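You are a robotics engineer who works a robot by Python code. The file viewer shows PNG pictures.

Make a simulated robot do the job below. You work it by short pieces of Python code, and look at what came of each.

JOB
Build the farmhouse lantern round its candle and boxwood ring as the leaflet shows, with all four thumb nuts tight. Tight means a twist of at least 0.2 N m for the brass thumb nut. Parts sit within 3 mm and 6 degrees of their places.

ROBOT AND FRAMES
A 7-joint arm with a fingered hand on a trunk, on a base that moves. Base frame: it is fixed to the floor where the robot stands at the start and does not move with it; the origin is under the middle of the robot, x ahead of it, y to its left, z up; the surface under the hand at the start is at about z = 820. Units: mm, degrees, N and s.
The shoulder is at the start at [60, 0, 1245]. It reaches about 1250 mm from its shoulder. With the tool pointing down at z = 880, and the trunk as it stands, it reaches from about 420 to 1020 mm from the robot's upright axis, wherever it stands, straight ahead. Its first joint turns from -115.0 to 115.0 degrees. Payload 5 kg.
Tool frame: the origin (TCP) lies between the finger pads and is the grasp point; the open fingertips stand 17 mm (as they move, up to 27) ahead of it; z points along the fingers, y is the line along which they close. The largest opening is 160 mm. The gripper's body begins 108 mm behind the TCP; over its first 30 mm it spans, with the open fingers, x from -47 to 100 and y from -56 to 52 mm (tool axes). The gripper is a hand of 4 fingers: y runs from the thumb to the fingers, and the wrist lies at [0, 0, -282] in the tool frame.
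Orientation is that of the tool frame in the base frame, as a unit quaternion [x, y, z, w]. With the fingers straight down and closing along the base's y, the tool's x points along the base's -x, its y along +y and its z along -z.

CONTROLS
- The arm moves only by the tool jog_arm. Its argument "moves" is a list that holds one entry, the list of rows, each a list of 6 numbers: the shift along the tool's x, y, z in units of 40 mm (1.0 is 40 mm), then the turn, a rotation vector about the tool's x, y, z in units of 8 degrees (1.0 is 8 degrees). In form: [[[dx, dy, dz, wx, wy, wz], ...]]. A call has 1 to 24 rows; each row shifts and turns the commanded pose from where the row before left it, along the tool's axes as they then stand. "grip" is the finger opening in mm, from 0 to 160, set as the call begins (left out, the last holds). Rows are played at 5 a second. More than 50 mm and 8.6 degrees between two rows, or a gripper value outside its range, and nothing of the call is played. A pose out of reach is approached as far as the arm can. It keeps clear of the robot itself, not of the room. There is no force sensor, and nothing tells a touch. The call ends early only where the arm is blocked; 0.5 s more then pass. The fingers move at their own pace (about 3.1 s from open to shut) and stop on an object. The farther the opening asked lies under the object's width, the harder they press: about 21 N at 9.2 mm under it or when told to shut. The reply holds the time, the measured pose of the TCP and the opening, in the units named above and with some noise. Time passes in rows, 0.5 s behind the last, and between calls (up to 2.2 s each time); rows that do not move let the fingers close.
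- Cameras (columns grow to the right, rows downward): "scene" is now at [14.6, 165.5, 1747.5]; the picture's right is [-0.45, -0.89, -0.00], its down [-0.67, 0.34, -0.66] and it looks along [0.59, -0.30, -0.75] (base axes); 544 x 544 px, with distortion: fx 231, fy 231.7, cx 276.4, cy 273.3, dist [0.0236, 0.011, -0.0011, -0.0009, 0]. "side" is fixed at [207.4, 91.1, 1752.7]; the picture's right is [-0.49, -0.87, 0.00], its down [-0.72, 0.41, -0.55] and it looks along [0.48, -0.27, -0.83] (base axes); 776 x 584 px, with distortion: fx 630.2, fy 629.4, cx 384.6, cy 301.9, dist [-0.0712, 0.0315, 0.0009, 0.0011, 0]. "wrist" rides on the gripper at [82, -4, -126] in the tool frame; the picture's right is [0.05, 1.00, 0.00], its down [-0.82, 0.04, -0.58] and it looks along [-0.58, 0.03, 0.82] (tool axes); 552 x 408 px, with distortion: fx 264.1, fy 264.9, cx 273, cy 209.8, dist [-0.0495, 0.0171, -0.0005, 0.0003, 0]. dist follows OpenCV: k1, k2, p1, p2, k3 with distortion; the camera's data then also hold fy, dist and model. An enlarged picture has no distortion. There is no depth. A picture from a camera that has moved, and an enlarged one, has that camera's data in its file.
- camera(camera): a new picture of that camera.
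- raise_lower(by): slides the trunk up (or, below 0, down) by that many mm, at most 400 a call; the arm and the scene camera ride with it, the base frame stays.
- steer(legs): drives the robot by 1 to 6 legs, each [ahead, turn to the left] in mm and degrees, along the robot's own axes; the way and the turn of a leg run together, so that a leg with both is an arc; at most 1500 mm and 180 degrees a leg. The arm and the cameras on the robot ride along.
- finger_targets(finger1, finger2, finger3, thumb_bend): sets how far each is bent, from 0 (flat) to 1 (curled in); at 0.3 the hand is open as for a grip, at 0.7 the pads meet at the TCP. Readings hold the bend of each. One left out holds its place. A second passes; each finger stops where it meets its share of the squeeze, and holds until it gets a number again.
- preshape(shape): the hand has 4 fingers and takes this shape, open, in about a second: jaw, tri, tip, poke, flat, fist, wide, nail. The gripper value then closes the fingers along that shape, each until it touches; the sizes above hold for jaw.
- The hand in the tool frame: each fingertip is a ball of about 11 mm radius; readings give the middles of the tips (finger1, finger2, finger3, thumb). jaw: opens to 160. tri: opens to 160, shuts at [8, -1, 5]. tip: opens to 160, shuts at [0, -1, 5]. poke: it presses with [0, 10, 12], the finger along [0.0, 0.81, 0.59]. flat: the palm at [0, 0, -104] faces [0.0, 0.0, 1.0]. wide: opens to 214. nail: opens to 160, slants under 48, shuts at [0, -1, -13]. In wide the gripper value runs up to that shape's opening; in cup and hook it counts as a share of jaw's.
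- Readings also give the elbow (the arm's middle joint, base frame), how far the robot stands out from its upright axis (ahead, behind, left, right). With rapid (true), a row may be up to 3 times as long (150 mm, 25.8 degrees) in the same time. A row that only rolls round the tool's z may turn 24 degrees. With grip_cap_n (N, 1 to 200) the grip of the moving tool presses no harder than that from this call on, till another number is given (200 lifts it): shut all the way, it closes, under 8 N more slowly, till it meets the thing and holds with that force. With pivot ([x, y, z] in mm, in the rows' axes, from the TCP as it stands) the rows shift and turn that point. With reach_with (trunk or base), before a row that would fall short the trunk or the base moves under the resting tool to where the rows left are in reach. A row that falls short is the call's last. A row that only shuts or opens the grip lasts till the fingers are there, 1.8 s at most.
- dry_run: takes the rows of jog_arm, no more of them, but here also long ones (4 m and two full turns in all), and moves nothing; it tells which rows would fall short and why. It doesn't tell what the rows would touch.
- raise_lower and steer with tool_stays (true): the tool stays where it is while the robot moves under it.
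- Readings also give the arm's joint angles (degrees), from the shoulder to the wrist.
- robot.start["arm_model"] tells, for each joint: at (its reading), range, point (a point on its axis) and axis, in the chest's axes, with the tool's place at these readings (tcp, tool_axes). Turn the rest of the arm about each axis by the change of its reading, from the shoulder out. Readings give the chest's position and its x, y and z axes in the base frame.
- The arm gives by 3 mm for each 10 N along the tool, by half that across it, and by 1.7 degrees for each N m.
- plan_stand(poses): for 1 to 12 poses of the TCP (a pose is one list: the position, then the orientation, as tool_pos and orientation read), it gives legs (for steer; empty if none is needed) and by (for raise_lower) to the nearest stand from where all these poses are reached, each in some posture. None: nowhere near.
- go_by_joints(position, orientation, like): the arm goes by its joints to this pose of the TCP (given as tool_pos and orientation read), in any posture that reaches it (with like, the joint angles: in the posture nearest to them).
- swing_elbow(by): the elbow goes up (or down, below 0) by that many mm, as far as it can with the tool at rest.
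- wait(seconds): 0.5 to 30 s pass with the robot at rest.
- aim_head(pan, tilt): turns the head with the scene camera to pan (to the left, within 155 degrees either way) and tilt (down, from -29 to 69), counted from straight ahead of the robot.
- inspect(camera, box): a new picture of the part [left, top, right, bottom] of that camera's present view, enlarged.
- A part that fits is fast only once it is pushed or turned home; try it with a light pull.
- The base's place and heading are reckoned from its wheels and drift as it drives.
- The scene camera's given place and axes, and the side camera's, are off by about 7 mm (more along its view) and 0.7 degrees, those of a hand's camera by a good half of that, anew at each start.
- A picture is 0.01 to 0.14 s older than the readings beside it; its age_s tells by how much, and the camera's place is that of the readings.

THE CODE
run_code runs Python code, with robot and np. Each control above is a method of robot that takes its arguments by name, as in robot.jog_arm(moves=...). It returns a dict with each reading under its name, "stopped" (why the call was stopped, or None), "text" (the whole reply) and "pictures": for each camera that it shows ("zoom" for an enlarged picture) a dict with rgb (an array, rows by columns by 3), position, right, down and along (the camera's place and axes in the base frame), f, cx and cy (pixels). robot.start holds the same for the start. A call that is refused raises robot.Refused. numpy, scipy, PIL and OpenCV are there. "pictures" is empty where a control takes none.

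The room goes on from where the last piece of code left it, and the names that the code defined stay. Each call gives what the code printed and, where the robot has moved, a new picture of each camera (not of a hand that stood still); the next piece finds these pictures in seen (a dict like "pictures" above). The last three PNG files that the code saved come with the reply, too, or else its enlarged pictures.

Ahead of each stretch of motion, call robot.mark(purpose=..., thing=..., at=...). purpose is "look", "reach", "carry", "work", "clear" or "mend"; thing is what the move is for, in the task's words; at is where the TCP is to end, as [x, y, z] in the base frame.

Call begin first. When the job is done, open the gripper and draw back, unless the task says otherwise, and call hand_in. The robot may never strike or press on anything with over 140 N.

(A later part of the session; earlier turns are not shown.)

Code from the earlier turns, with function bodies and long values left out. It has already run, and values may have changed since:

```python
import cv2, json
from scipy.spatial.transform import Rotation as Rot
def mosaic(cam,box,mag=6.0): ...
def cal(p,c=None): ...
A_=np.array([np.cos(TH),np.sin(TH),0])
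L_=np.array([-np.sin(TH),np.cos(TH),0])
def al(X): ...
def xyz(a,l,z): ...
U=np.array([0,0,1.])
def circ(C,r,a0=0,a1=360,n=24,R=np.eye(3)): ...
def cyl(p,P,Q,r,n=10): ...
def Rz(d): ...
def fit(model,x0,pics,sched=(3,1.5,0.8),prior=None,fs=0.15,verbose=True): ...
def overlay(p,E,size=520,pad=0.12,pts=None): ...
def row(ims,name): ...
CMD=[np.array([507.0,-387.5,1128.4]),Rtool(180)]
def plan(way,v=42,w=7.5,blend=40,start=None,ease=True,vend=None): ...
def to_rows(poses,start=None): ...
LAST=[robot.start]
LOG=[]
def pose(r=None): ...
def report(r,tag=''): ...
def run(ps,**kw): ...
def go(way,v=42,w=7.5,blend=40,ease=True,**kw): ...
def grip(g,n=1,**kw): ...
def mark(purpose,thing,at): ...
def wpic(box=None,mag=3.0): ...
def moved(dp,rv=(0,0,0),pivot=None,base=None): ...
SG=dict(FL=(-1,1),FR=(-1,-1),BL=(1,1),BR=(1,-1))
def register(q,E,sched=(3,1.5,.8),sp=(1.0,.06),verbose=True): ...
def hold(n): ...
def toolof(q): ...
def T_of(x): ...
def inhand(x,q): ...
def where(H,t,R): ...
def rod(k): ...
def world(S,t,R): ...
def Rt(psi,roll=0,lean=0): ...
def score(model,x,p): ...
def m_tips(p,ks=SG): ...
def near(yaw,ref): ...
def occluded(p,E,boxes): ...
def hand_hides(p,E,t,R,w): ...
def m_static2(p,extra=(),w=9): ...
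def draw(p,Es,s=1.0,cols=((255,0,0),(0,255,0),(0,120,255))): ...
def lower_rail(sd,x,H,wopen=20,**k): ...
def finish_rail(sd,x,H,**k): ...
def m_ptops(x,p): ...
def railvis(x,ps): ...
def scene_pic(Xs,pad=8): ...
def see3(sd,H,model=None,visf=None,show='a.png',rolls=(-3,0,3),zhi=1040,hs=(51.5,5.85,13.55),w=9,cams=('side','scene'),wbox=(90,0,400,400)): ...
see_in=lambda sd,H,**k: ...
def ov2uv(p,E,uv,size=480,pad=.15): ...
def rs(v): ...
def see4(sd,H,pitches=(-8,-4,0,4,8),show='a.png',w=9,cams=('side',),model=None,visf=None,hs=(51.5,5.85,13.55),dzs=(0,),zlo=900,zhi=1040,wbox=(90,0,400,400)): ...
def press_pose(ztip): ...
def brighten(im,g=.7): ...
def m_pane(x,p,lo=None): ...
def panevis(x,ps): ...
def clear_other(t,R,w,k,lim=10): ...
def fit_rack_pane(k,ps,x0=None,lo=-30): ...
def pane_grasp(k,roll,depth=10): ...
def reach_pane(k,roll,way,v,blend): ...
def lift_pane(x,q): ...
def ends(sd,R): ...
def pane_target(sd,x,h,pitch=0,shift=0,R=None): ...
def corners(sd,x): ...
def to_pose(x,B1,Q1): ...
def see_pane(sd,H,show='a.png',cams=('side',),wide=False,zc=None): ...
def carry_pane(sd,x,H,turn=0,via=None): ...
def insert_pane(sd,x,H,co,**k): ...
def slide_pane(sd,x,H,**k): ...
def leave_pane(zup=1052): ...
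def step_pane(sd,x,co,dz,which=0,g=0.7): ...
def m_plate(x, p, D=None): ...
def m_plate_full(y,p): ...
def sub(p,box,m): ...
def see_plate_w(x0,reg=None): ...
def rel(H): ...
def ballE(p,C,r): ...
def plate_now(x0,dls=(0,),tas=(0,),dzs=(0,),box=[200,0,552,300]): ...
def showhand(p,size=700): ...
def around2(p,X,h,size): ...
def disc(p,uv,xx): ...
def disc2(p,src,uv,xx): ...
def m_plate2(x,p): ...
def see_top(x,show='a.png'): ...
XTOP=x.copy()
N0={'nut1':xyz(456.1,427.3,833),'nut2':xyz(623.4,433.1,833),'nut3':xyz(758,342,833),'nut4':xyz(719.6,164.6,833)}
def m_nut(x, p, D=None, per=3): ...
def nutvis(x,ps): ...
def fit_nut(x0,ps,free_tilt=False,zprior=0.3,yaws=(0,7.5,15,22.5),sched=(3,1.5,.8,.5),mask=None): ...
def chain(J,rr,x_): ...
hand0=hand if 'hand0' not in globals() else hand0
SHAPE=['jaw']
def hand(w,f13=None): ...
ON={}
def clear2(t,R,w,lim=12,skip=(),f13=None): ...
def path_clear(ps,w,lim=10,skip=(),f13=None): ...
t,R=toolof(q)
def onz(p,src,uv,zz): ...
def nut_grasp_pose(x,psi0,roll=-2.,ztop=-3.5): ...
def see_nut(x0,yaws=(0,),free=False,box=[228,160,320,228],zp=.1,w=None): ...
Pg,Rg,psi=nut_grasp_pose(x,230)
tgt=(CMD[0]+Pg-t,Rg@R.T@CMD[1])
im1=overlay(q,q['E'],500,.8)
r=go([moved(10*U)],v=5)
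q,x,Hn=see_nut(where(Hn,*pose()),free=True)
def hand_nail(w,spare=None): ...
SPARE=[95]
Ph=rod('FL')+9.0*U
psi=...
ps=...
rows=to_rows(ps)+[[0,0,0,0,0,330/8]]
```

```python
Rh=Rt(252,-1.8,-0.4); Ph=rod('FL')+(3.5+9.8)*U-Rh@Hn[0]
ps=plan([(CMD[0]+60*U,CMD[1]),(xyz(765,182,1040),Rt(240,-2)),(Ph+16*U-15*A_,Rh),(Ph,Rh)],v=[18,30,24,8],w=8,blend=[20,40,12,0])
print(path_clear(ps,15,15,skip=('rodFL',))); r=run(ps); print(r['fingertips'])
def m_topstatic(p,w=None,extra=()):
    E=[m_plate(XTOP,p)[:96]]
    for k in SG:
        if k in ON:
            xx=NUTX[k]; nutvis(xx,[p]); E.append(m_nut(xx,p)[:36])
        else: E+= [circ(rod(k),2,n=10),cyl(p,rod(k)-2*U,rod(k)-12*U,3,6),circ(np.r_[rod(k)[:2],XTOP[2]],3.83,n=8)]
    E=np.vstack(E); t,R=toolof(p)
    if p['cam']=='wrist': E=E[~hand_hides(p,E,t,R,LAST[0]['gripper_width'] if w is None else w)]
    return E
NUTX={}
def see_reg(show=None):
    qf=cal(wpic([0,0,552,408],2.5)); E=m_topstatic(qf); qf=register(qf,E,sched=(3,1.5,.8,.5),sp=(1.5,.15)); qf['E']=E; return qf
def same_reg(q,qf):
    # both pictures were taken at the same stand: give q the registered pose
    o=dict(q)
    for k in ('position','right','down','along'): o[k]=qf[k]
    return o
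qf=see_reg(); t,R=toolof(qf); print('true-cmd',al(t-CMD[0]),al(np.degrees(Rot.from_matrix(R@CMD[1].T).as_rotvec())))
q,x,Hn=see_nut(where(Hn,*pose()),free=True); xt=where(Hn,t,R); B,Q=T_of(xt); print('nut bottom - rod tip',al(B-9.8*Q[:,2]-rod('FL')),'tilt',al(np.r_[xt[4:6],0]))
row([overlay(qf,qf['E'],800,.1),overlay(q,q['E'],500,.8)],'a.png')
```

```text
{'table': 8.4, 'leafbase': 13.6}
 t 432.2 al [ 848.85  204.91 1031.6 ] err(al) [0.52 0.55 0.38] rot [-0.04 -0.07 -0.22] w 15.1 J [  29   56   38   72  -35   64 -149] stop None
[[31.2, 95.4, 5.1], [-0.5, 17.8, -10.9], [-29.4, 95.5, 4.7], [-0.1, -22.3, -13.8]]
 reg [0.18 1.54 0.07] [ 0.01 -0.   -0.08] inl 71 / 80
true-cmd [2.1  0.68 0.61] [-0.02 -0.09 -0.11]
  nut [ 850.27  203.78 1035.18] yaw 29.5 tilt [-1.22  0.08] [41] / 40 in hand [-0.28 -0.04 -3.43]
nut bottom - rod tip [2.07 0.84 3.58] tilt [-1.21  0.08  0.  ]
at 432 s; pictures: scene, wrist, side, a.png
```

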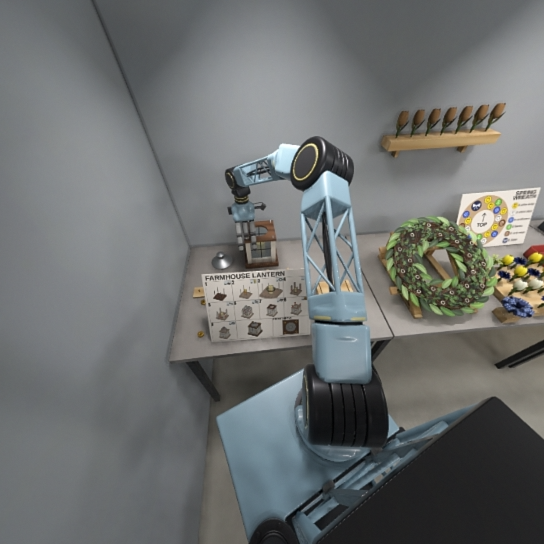

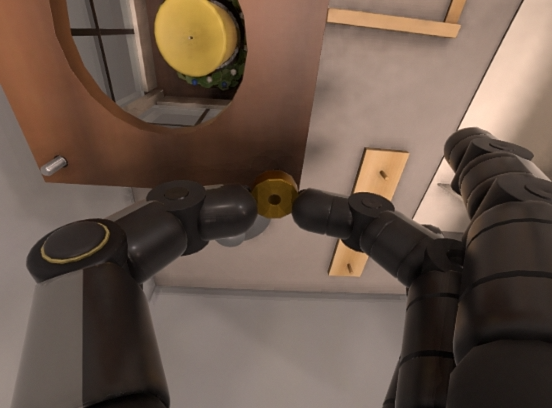

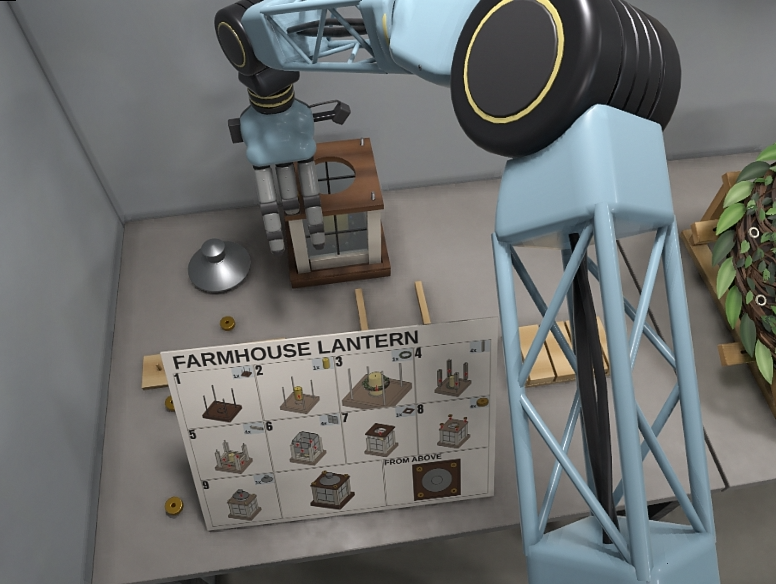

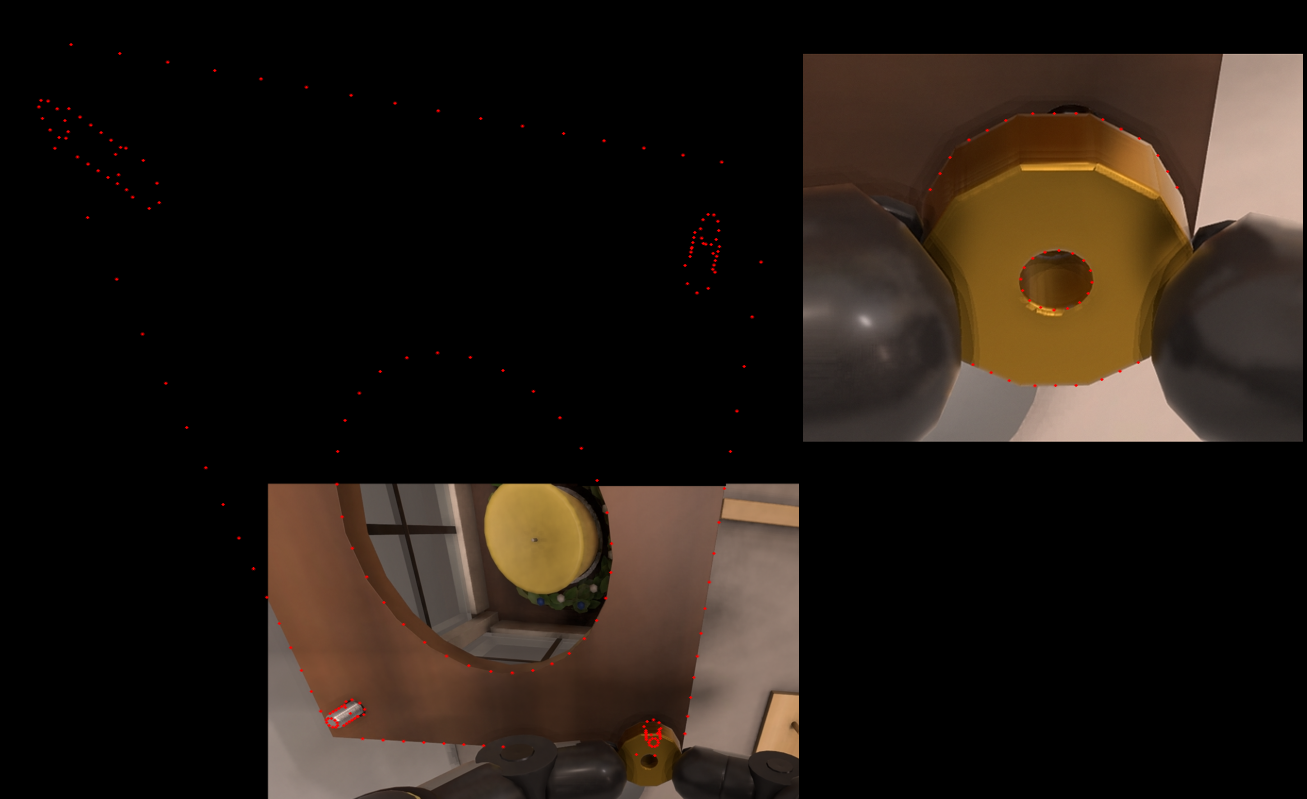

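```python
pS=cal(mosaic('side',[262,128,392,226],6))
def refit_top(pS):
    global XTOP
    t,R=pose(); E0=m_plate2(XTOP,pS); S=hand(LAST[0]['gripper_width']); C,r_=world(S,t,R); o=pS['position']; d=E0[:,:3]-o; d/=np.linalg.norm(d,axis=1)[:,None]
    s_=(C-o)@d.T; vis=~(np.sqrt(np.maximum(((C-o)**2).sum(1)[:,None]-s_**2,0))<r_[:,None]+3).any(0); vis[96:136]=False
    mod=lambda x,p: m_plate2(x,p)[vis]
    x=fit(mod,XTOP,[pS],sched=(1.5,.8,.5),prior=lambda x:[(x[2]-1007.8)*2,x[4]*5,x[5]*5]); print(' top plate',al(x[:3]),x[3].round(2),'moved',al(x[:3]-XTOP[:3])); XTOP=x; return mod(x,pS)
E=refit_top(pS)
qf=register(qf,m_topstatic(qf),sched=(1.5,.8,.5),sp=(1.5,.15)); t,R=toolof(qf); xt=where(Hn,t,R); B,Q=T_of(xt); print('nut bottom - rod tip',al(B-9.8*Q[:,2]-rod('FL')))
q2=same_reg(q,qf)
row([overlay(pS,np.vstack([E,m_tips(pS)]),800,.1),overlay(q2,np.vstack([circ(np.r_[rod('FL')[:2],1007.8],3.83,n=20),m_plate(XTOP,q2)[[0,1,62,63]]]),600,.3)],'a.png')
```

```text
side found 76 / 77 inl 76 med 0.04
 top plate [ 913.22  140.94 1007.81] -20.27 moved [ 0.16 -0.03 -0.12]
 reg [-0.01  0.08 -0.2 ] [-0.05 -0.06  0.04] inl 75 / 80
nut bottom - rod tip [2.15 0.8  3.3 ]
at 432 s; pictures: a.png
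```

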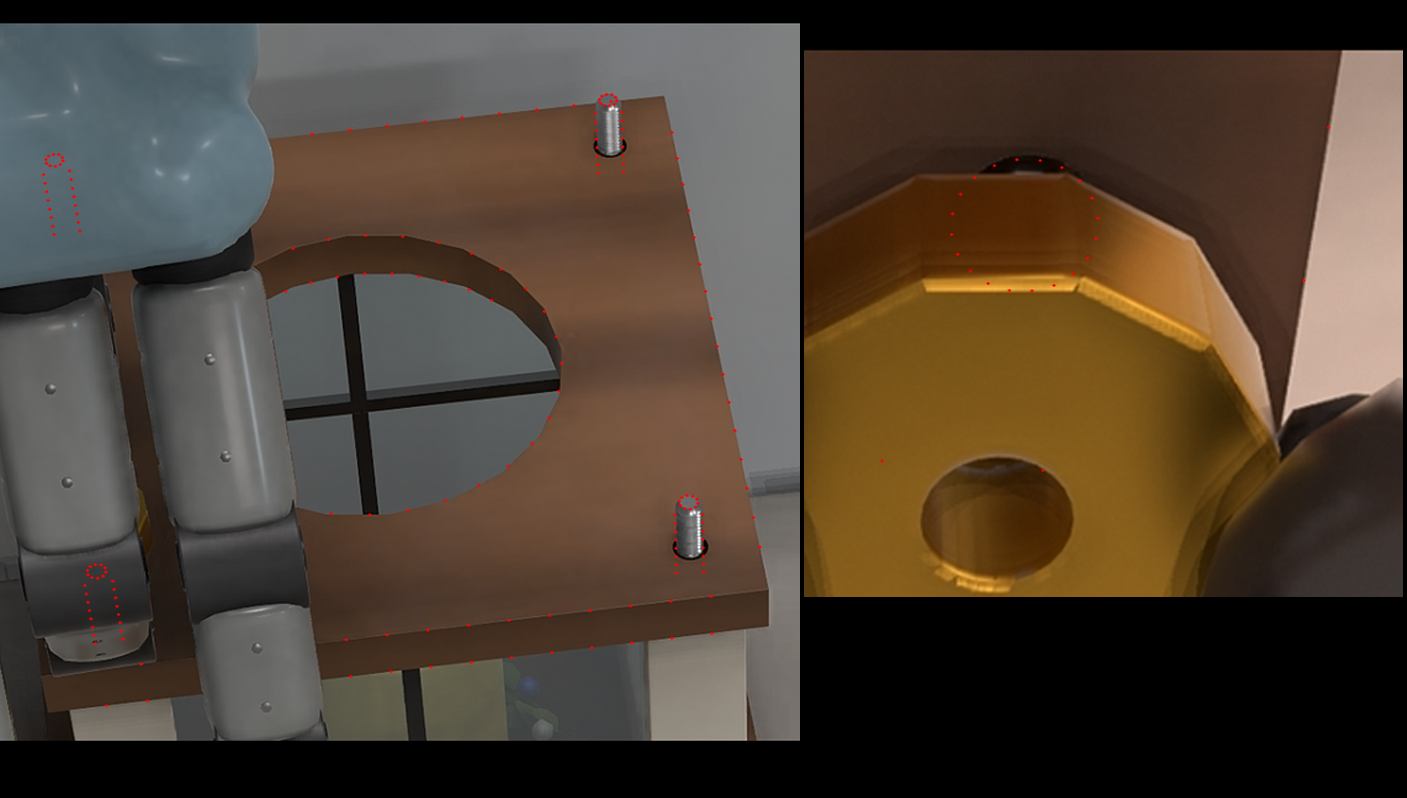

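```python
Hn=((np.array([-0.28,-0.04,-3.43])+np.array([0.09,-0.02,-3.97]))/2,Hn[1]); HN0=(Hn[0].copy(),Hn[1].copy())
def nut_on(k,H,show='a.png',fitit=True):
    qf=see_reg(); t,R=toolof(qf)
    q,x,H2=see_nut(where(H,*pose()),free=True,zp=.3)
    xt=where(H2,t,R); B,Q=T_of(xt); d=al(B-9.8*Q[:,2]-rod(k)); print('  true-cmd',al(t-CMD[0]),al(np.degrees(Rot.from_matrix(R@CMD[1].T).as_rotvec())),'\n  nut bottom - rod tip',d,'tilt',al(np.r_[xt[4:6],0])[:2],'axis in tool',np.degrees(H2[1][:2,2]))
    if show: row([cv2.resize(qf['rgb'],None,fx=.5,fy=.5),overlay(q,q['E'],500,.8)],show)
    return xt,H2,d,(t,R)
r=go([moved(-1.7*A_-0.4*L_-2.2*U)],v=2,ease=False)
xt,Hn,d,_=nut_on('FL',HN0)
```

```text
t 433.0 al [ 848.02  204.27 1029.8 ] err(al) [1.4  0.31 0.78] rot [-0.04 -0.07 -0.22] w 15.1 J [  29   56   38   73  -35   64 -149] stop None
 reg [ 0.21  1.   -0.4 ] [-0.02  0.   -0.01] inl 70 / 73
  nut [ 848.28  203.55 1033.56] yaw 29.1 tilt [-0.85 -0.51] [40] / 40 in hand [-0.09 -0.07 -3.74]
  true-cmd [1.7  0.42 0.37] [-0.05 -0.21 -0.05] 
  nut bottom - rod tip [0.11 0.05 1.45] tilt [-0.87 -0.51] axis in tool [-0.43  2.05]
at 433 s; pictures: scene, wrist, side, a.png
```

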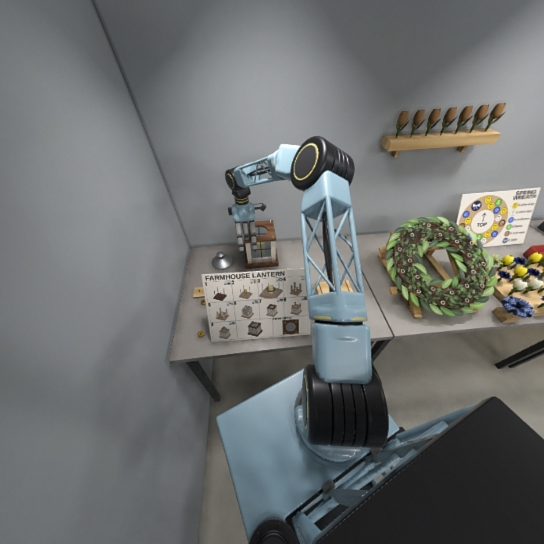

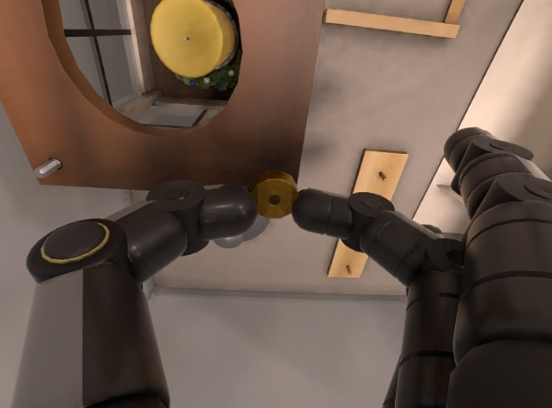

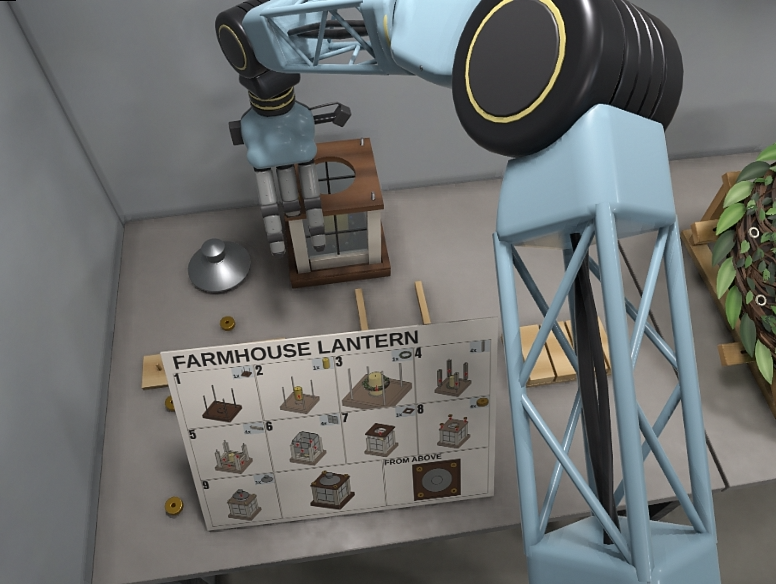

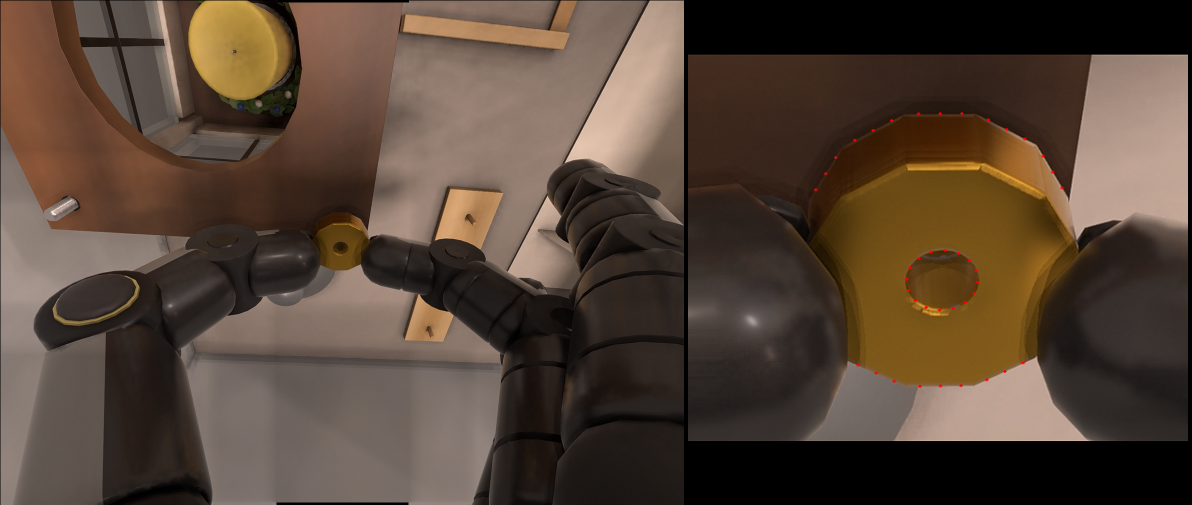

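```python
r=go([moved(-4.5*U)],v=1.6,ease=False)
xt,Hn,d,_=nut_on('FL',Hn); print(r['fingertips'])
```

```text
t 434.0 al [ 847.24  203.22 1024.9 ] err(al) [ 0.62 -0.74  0.38] rot [-0.04 -0.07 -0.22] w 15.1 J [  29   56   38   73  -35   64 -149] stop None
 reg [ 1.38 -0.18  0.29] [-0.07 -0.03 -0.  ] inl 66 / 75
  nut [ 846.79  205.15 1028.43] yaw 29.1 tilt [-0.25 -0.55] [41] / 40 in hand [ 0.02 -0.03 -3.9 ]
  true-cmd [1.46 0.84 0.21] [-0.09 -0.25 -0.08] 
  nut bottom - rod tip [-0.15  0.46 -3.06] tilt [-0.32 -0.57] axis in tool [0.15 2.12]
[[31.2, 95.4, 5.1], [-0.5, 17.8, -10.9], [-29.4, 95.5, 4.7], [-0.1, -22.3, -13.8]]
at 434 s; pictures: scene, wrist, side, a.png
```

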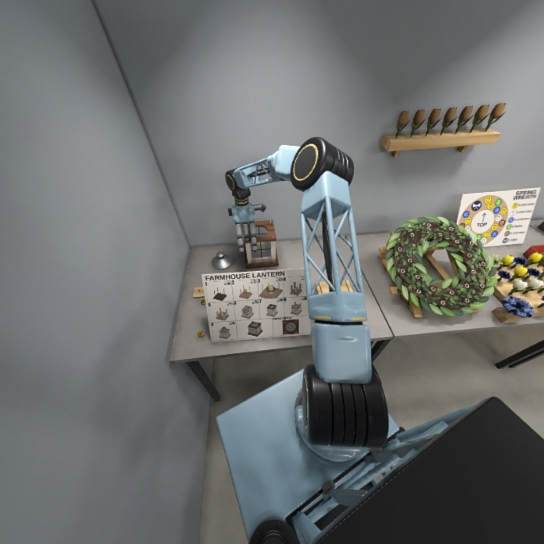

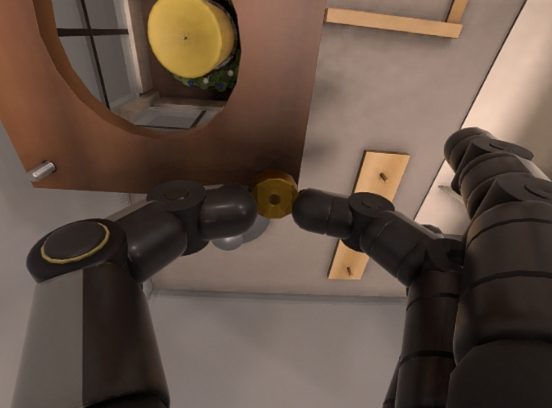

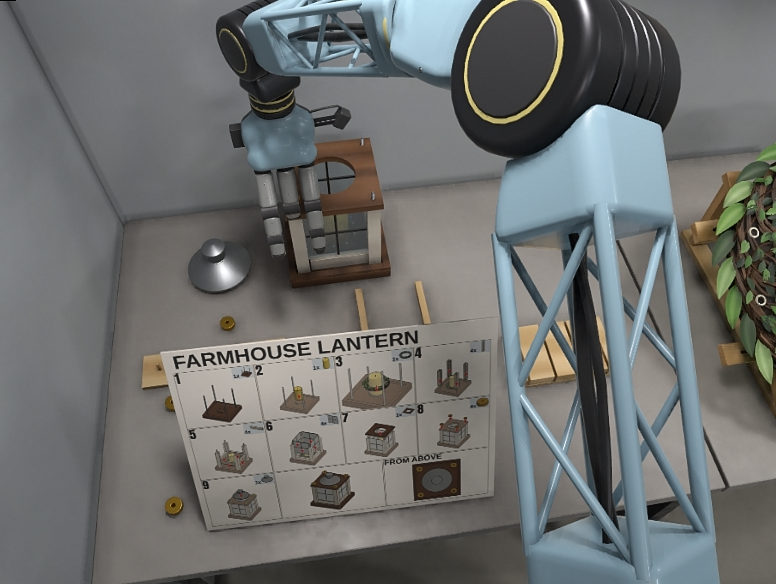

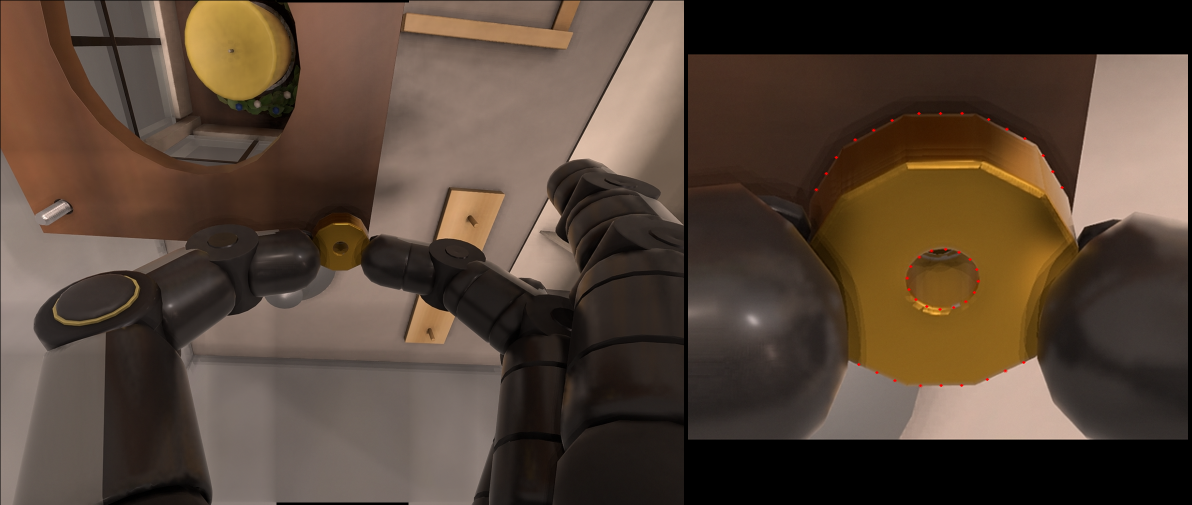

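```python
r=go([moved(-3.5*U-0.2*L_)],v=1.6,ease=False)
xt,Hn,d,_=nut_on('FL',Hn); print(r['fingertips'])
```

```text
t 434.9 al [ 847.49  204.82 1020.9 ] err(al) [ 0.87  1.05 -0.12] rot [-0.04 -0.07 -0.22] w 15.1 J [  29   57   38   73  -35   63 -149] stop None
 reg [-0.24  0.15  0.46] [-0.01 -0.03  0.03] inl 70 / 74
  nut [ 848.71  205.06 1024.59] yaw 0.1 tilt [-0.46 -0.47] [41] / 40 in hand [-0.04 -0.06 -3.85]
  true-cmd [1.71 1.33 0.15] [-0.12 -0.17 -0.07] 
  nut bottom - rod tip [ 0.12  0.78 -6.67] tilt [-0.47 -0.51] axis in tool [0.03 2.11]
[[31.2, 95.4, 5.1], [-0.5, 17.8, -10.9], [-29.4, 95.5, 4.7], [-0.1, -22.3, -13.8]]
at 435 s; pictures: scene, wrist, side, a.png
```

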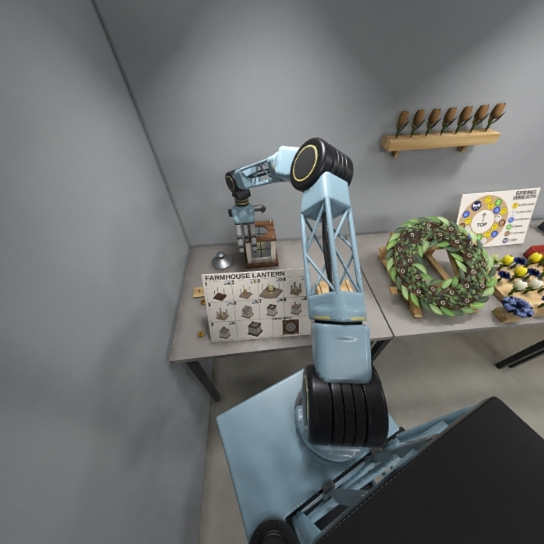

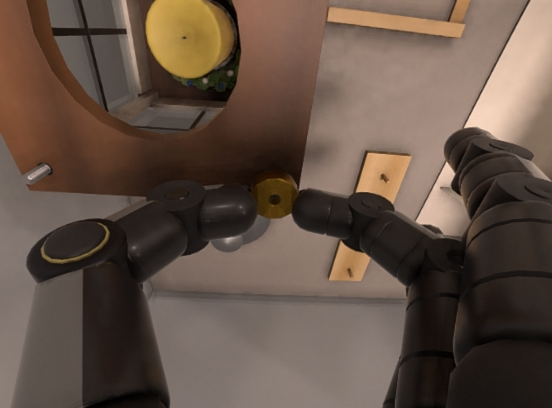

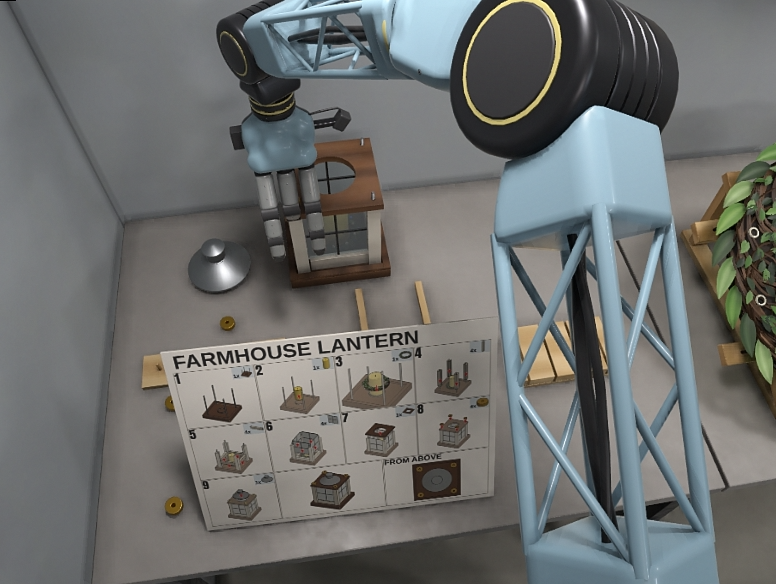

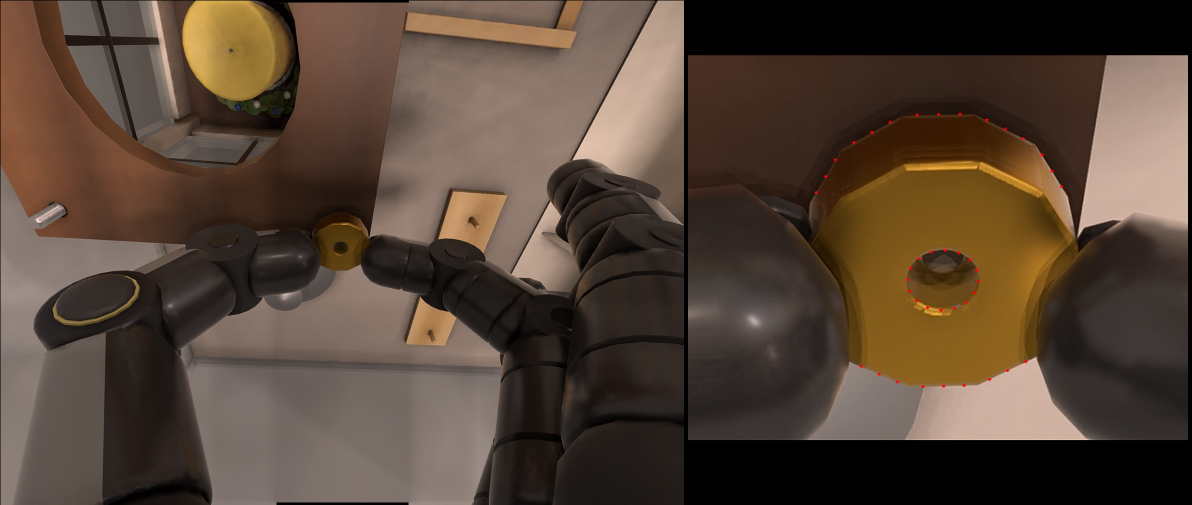

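```python
r=go([moved(-4*U-0.4*L_)],v=1.6,ease=False)
xt,Hn,d,_=nut_on('FL',Hn); print(r['fingertips'])
```

```text
t 435.7 al [ 846.99  205.27 1019.6 ] err(al) [0.37 1.91 2.58] rot [-0.01 -0.23 -0.22] w 15.6 J [  29   57   38   73  -35   63 -149] stop None
 reg [ 1.95  1.24 -0.66] [-0.02 -0.04  0.03] inl 70 / 76
  nut [ 846.34  203.9  1024.1 ] yaw 0.9 tilt [1.37 0.02] [41] / 41 in hand [-0.03  0.08 -3.66]
  true-cmd [1.7  1.66 2.71] [-0.05 -0.2  -0.08] 
  nut bottom - rod tip [-0.12  1.   -8.29] tilt [ 1.35 -0.03] axis in tool [1.81 1.69]
[[31.2, 95.4, 5.1], [-0.5, 17.8, -10.9], [-29.4, 95.5, 4.7], [-0.1, -22.3, -13.8]]
at 436 s; pictures: scene, wrist, side, a.png
```

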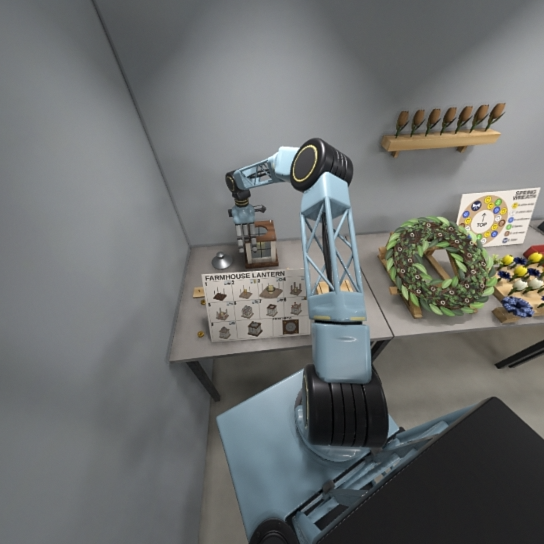

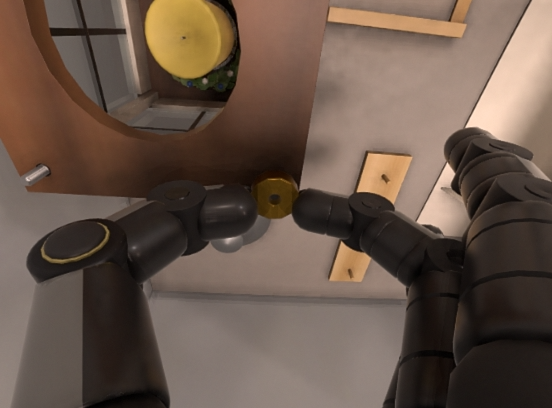

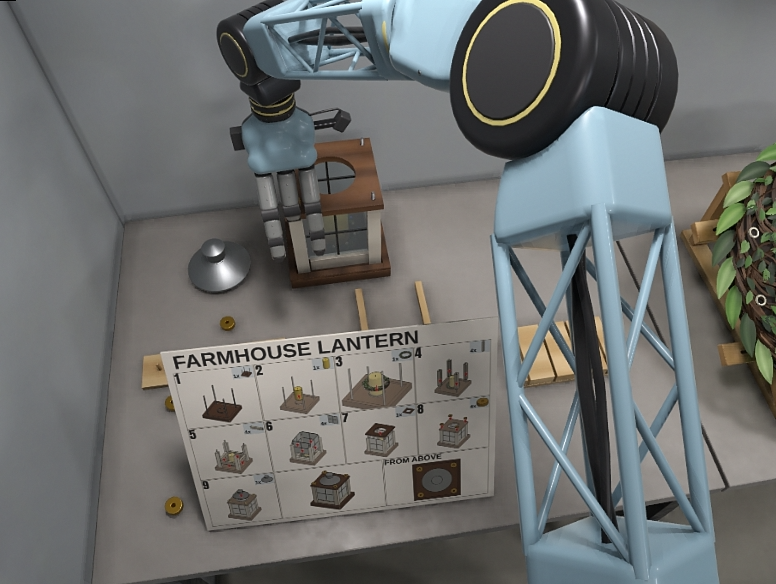

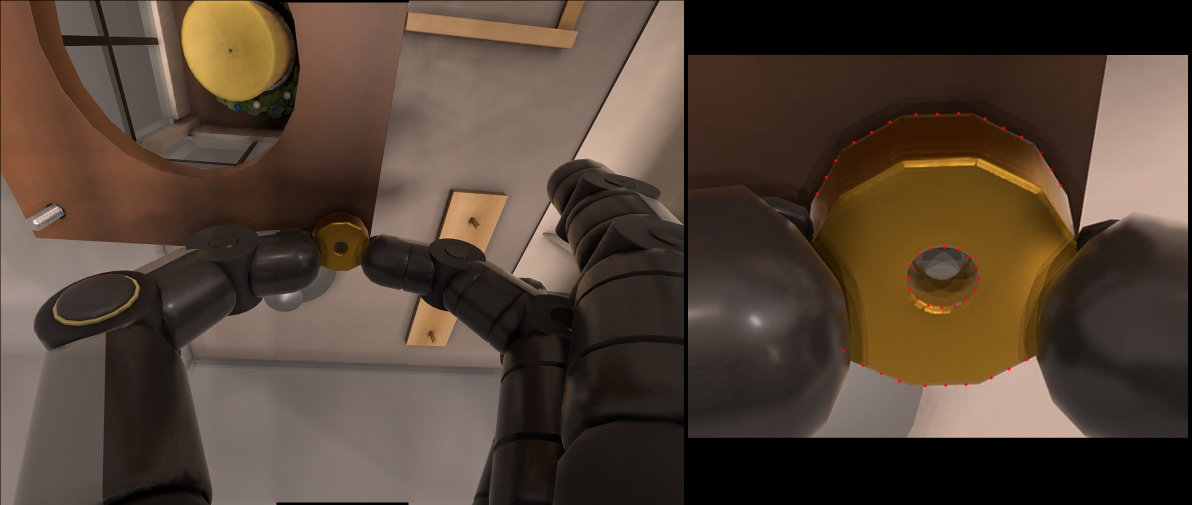

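```python
def twist(deg,dz=0.,rate=16.,axis=None,start=None,dp=(0,0,0),ease=True):
    # deg>0: clockwise seen from above (tightening)
    p0,R0=start or CMD; c=p0 if axis is None else np.r_[axis[:2],p0[2]]
    T=abs(deg)/rate; h=min(1.0,T/2) if ease else 0; N=max(1,int(np.ceil(T+2*h-1e-6))); out=[]
    def ramp(x): return max(x,0) if h<1e-6 or abs(x)>=h else (x+h)**2/(4*h)
    for t in np.linspace(-h,T+h,N+1)[1:]:
        f=(ramp(t)-ramp(t-T))/T; D=Rz(-deg*f); out.append((c+D@(p0-c)+(dz*U+np.array(dp))*f,D@R0))
    return out
def psi_now(R=None):
    R=CMD[1] if R is None else R; return np.degrees(np.arctan2(R[1,0],R[0,0]))
ps=twist(140,0.4,16,dp=-0.3*L_); print(len(ps),path_clear([(t+[0,0,1.],R) for t,R in ps],15,6,skip=('rodFL',)))
mark('work','thumb nut',CMD[0]); r=run(ps,rapid=True); print(r['fingertips'])
xt,Hn,d,_=nut_on('FL',Hn)
```

```text
11 {}
 t 438.3 al [ 848.97  204.31 1018.8 ] err(al) [2.35 1.25 1.38] rot [-0.08 -0.35 -0.14] w 16.0 J [ 13  50   8  76  -7  53 -26] stop None
[[31.2, 95.4, 5.1], [-0.1, 17.9, -11.7], [-29.4, 95.5, 4.7], [-0.3, -20.8, -13.3]]
 reg [-1.26 -0.14  0.86] [ 0.34 -0.21  0.31] inl 116 / 135
  nut [ 849.72  202.95 1022.41] yaw 15.1 tilt [-1.23 -0.97] [40] / 40 in hand [-0.82  0.28 -4.54]
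  true-cmd [1.88 1.28 1.22] [ 0.24 -0.45  0.21] 
  nut bottom - rod tip [ 0.89 -0.67 -8.5 ] tilt [-0.89 -1.18] axis in tool [1.72 2.04]
at 438 s; pictures: scene, wrist, side, a.png
```

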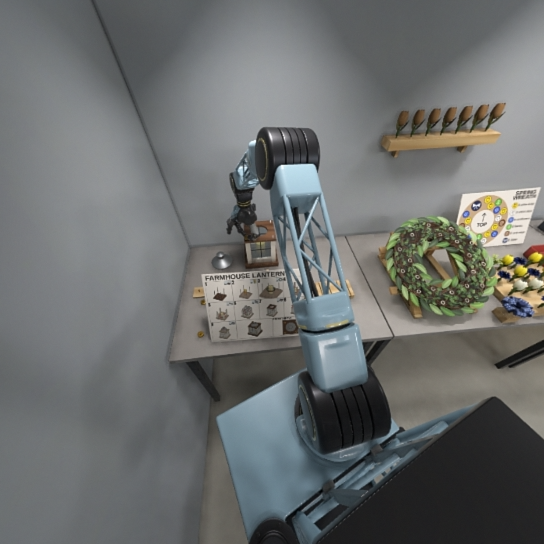

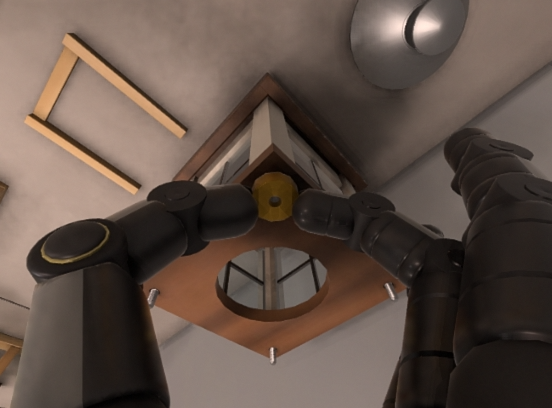

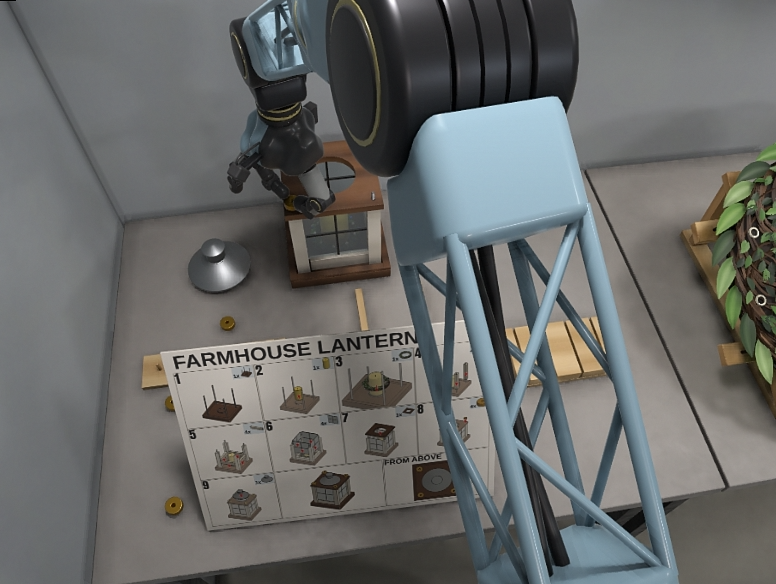

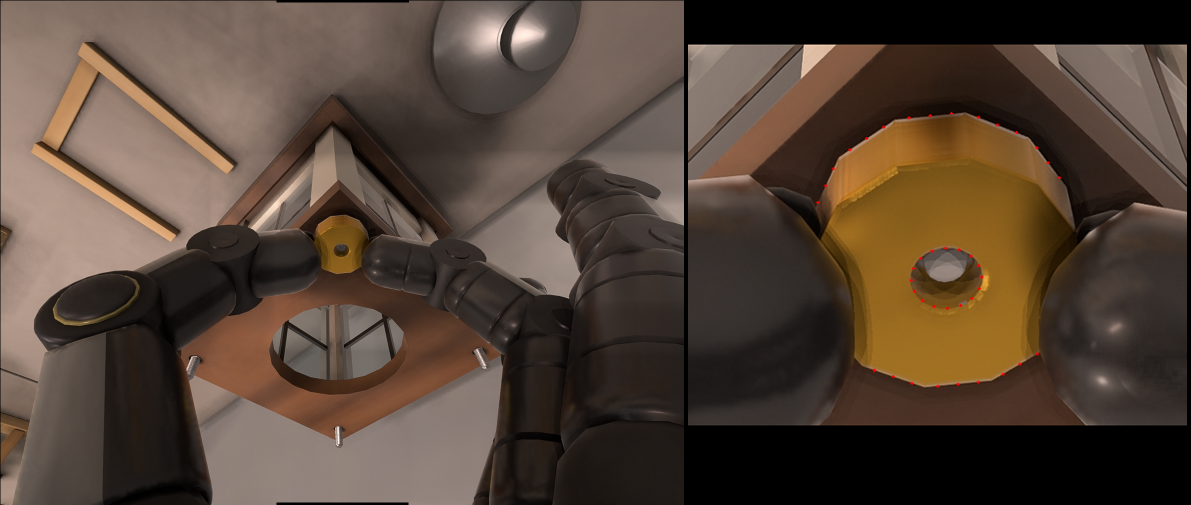

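```python
pS=cal(mosaic('side',[250,135,380,233],6))
def nut_side(k,z0,pS,yaw=None,hide=True,show=None,extra=None):
    t,R=pose(); C,r_=world(hand(LAST[0]['gripper_width']),t,R)
    def mask(p,E):
        o=p['position']; d=E[:,:3]-o; L=np.linalg.norm(d,axis=1); d/=L[:,None]; s_=(C-o)@d.T
        return ~((np.sqrt(np.maximum(((C-o)**2).sum(1)[:,None]-s_**2,0))<r_[:,None]+.5)&(s_<L[None]+5)).any(0)
    best=None
    for dz in (-1.5,0,1.5):
      for y0 in ((0,7.5,15,22.5) if yaw is None else (yaw,)):
        x0=np.r_[rod(k)[:2],z0+dz,y0,0,0]; nutvis(x0,[pS]); m=mask(pS,m_nut(x0,pS)); mod=lambda x,p:m_nut(x,p)[m]
        x=fit(mod,x0,[pS],sched=(1.2,.7,.5),prior=lambda x:[*(al(np.r_[x[:2]-x0[:2],0])[:2]*[3,.5]),x[4]*1,x[5]*1],verbose=False); n=score(mod,x,pS)
        if best is None or n>best[0]: best=(n,x,mod(x,pS))
    n,x,E=best; print('  side: nut',k,'top',x[2].round(2),'off',al(np.r_[x[:2],0]-rod(k))[:2],'yaw',(x[3]%30).round(1),n,'/',len(E)); return x,E
xs,E=nut_side('FL',1023,pS)
old=XTOP.copy(); E2=refit_top(pS); XTOP=old
row([overlay(pS,E,600,1.2),overlay(pS,E2,600,.1)],'a.png')
```

```text
side: nut FL top 1024.72 off [ 0.   -0.17] yaw 15.8 25 / 28
  side found 57 / 75 inl 57 med 0.06
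 top plate [ 913.28  140.95 1007.8 ] -20.33 moved [ 0.06  0.01 -0.01]
at 438 s; pictures: a.png
```

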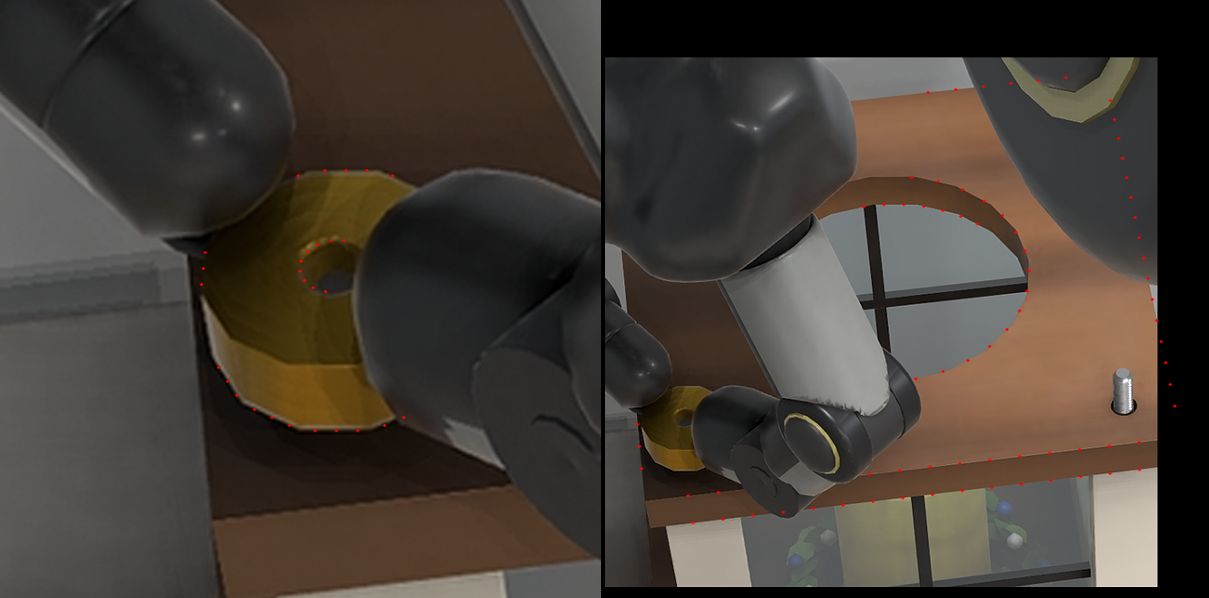

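```python
ON['FL']=1024.5; NUTX['FL']=xs.copy(); HIST={'FL':[(135.8,xs[2],xs[3]%30)]}
CMD[0]=CMD[0]+1.6*A_+1.0*L_+0.2*U; LOG.clear()
def jaw_pose(k,psi,z,roll=-3.,lean=0.):
    R=Rt(psi,roll,lean); return np.r_[rod(k)[:2],z-5]-R@[0,0.65,5.0],R
top=np.r_[CMD[0][:2],1046]; mark('work','thumb nut',jaw_pose('FL',252,1029)[0])
r=run(hold(1)+plan([(top,CMD[1])],v=12)[:-1],grip=26,grip_cap_n=200)
r=robot.preshape(shape='jaw'); report(r); SHAPE[0]='jaw'
Pj,Rj=jaw_pose('FL',252,1028.8)
ps=plan([(Pj+15*U,Rj)],w=11)+[]
ps=plan([(Pj+15*U,Rj),(Pj,Rj)],v=[30,5],w=11,blend=[3,0])
print(len(ps),path_clear(ps,lambda i:max(36,160-10*i),8,skip=('rodFL',)))
r=run(ps,grip=36,rapid=True); print(r['fingertips'])
def look_jaw(k,show='a.png',z0=None):
    qf=see_reg(); t,R=toolof(qf); x0=np.r_[rod(k)[:2],ON[k] if z0 is None else z0,NUTX[k][3],0,0]
    q=same_reg(cal(wpic([222,150,322,224],5.5)),qf); tips=np.array(LAST[0]['fingertips'])
    C,r_=world(hand(LAST[0]['gripper_width']+2,tips[[0,2],1].mean()+2)[:72],t,R); C=C+R@[0,1.9,0]
    def mask(p,E):
        o=p['position']; d=E[:,:3]-o; L=np.linalg.norm(d,axis=1); d/=L[:,None]; s_=(C-o)@d.T
        return ~((np.sqrt(np.maximum(((C-o)**2).sum(1)[:,None]-s_**2,0))<r_[:,None]+.8)&(s_<L[None]+8)).any(0)
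    best=None
    for dz in (-1.5,0,1.5):
      for y0 in (0,7.5,15,22.5):
        x1=x0+[0,0,dz,y0,0,0]; nutvis(x1,[q]); m=mask(q,m_nut(x1,q)); mod=lambda x,p:m_nut(x,p)[m]
        if m.sum()<8: continue
        x=fit(mod,x1,[q],sched=(1.5,.8,.5),prior=lambda x:[(x[0]-x0[0])*1.5,(x[1]-x0[1])*1.5,x[4]*.5,x[5]*.5],verbose=False); n=score(mod,x,q)
        if best is None or n>best[0]: best=(n,x,mod(x,q))
    n,x,E=best; print('  true-cmd',al(t-CMD[0]),'rot',al(np.degrees(Rot.from_matrix(R@CMD[1].T).as_rotvec())),'\n  wrist: nut',k,'top',x[2].round(2),'off',al(np.r_[x[:2],0]-rod(k))[:2],'yaw',(x[3]%30).round(1),n,'/',len(E),'in hand',R.T@(x[:3]-t))
    if show: row([cv2.resize(qf['rgb'],None,fx=.5,fy=.5),overlay(q,E,500,.8)],show)
    return x,(t,R)
x,(t,R)=look_jaw('FL')
```

```text
t 440.6 al [ 848.19  204.12 1043.4 ] err(al) [-0.04  0.06 -0.31] rot [-0.25 -0.07 -0.08] w 26.5 J [ 13  48   8  76  -6  55 -26] stop None
 t 441.5 al [ 848.09  204.08 1043.1 ] err(al) [-0.13  0.02 -0.61] rot [-0.22  0.04 -0.07] w 159.6 J [ 13  48   8  76  -6  55 -26] stop None
18 {'nutFL': 4.4, 'lantern': 4.8}
 t 445.6 al [ 848.39  203.02 1027.  ] err(al) [-0.98 -1.34 -1.76] rot [-0.3  -0.11 -0.38] w 38.0 J [  29   57   39   72  -35   66 -149] stop None
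[[30.2, 27.9, 6.5], [-0.3, 29.0, 6.0], [-30.0, 29.2, 5.8], [0.0, -31.0, 3.8]]
 reg [0.66 0.48 0.42] [0.15 0.19 0.16] inl 103 / 106
  true-cmd [-0.19 -0.57 -0.76] rot [-0.31 -0.18 -0.23] 
  wrist: nut FL top 1023.45 off [-0.11  0.5 ] yaw 15.4 51 / 52 in hand [-1.09  0.56  4.57]
at 446 s; pictures: scene, wrist, side, a.png
```

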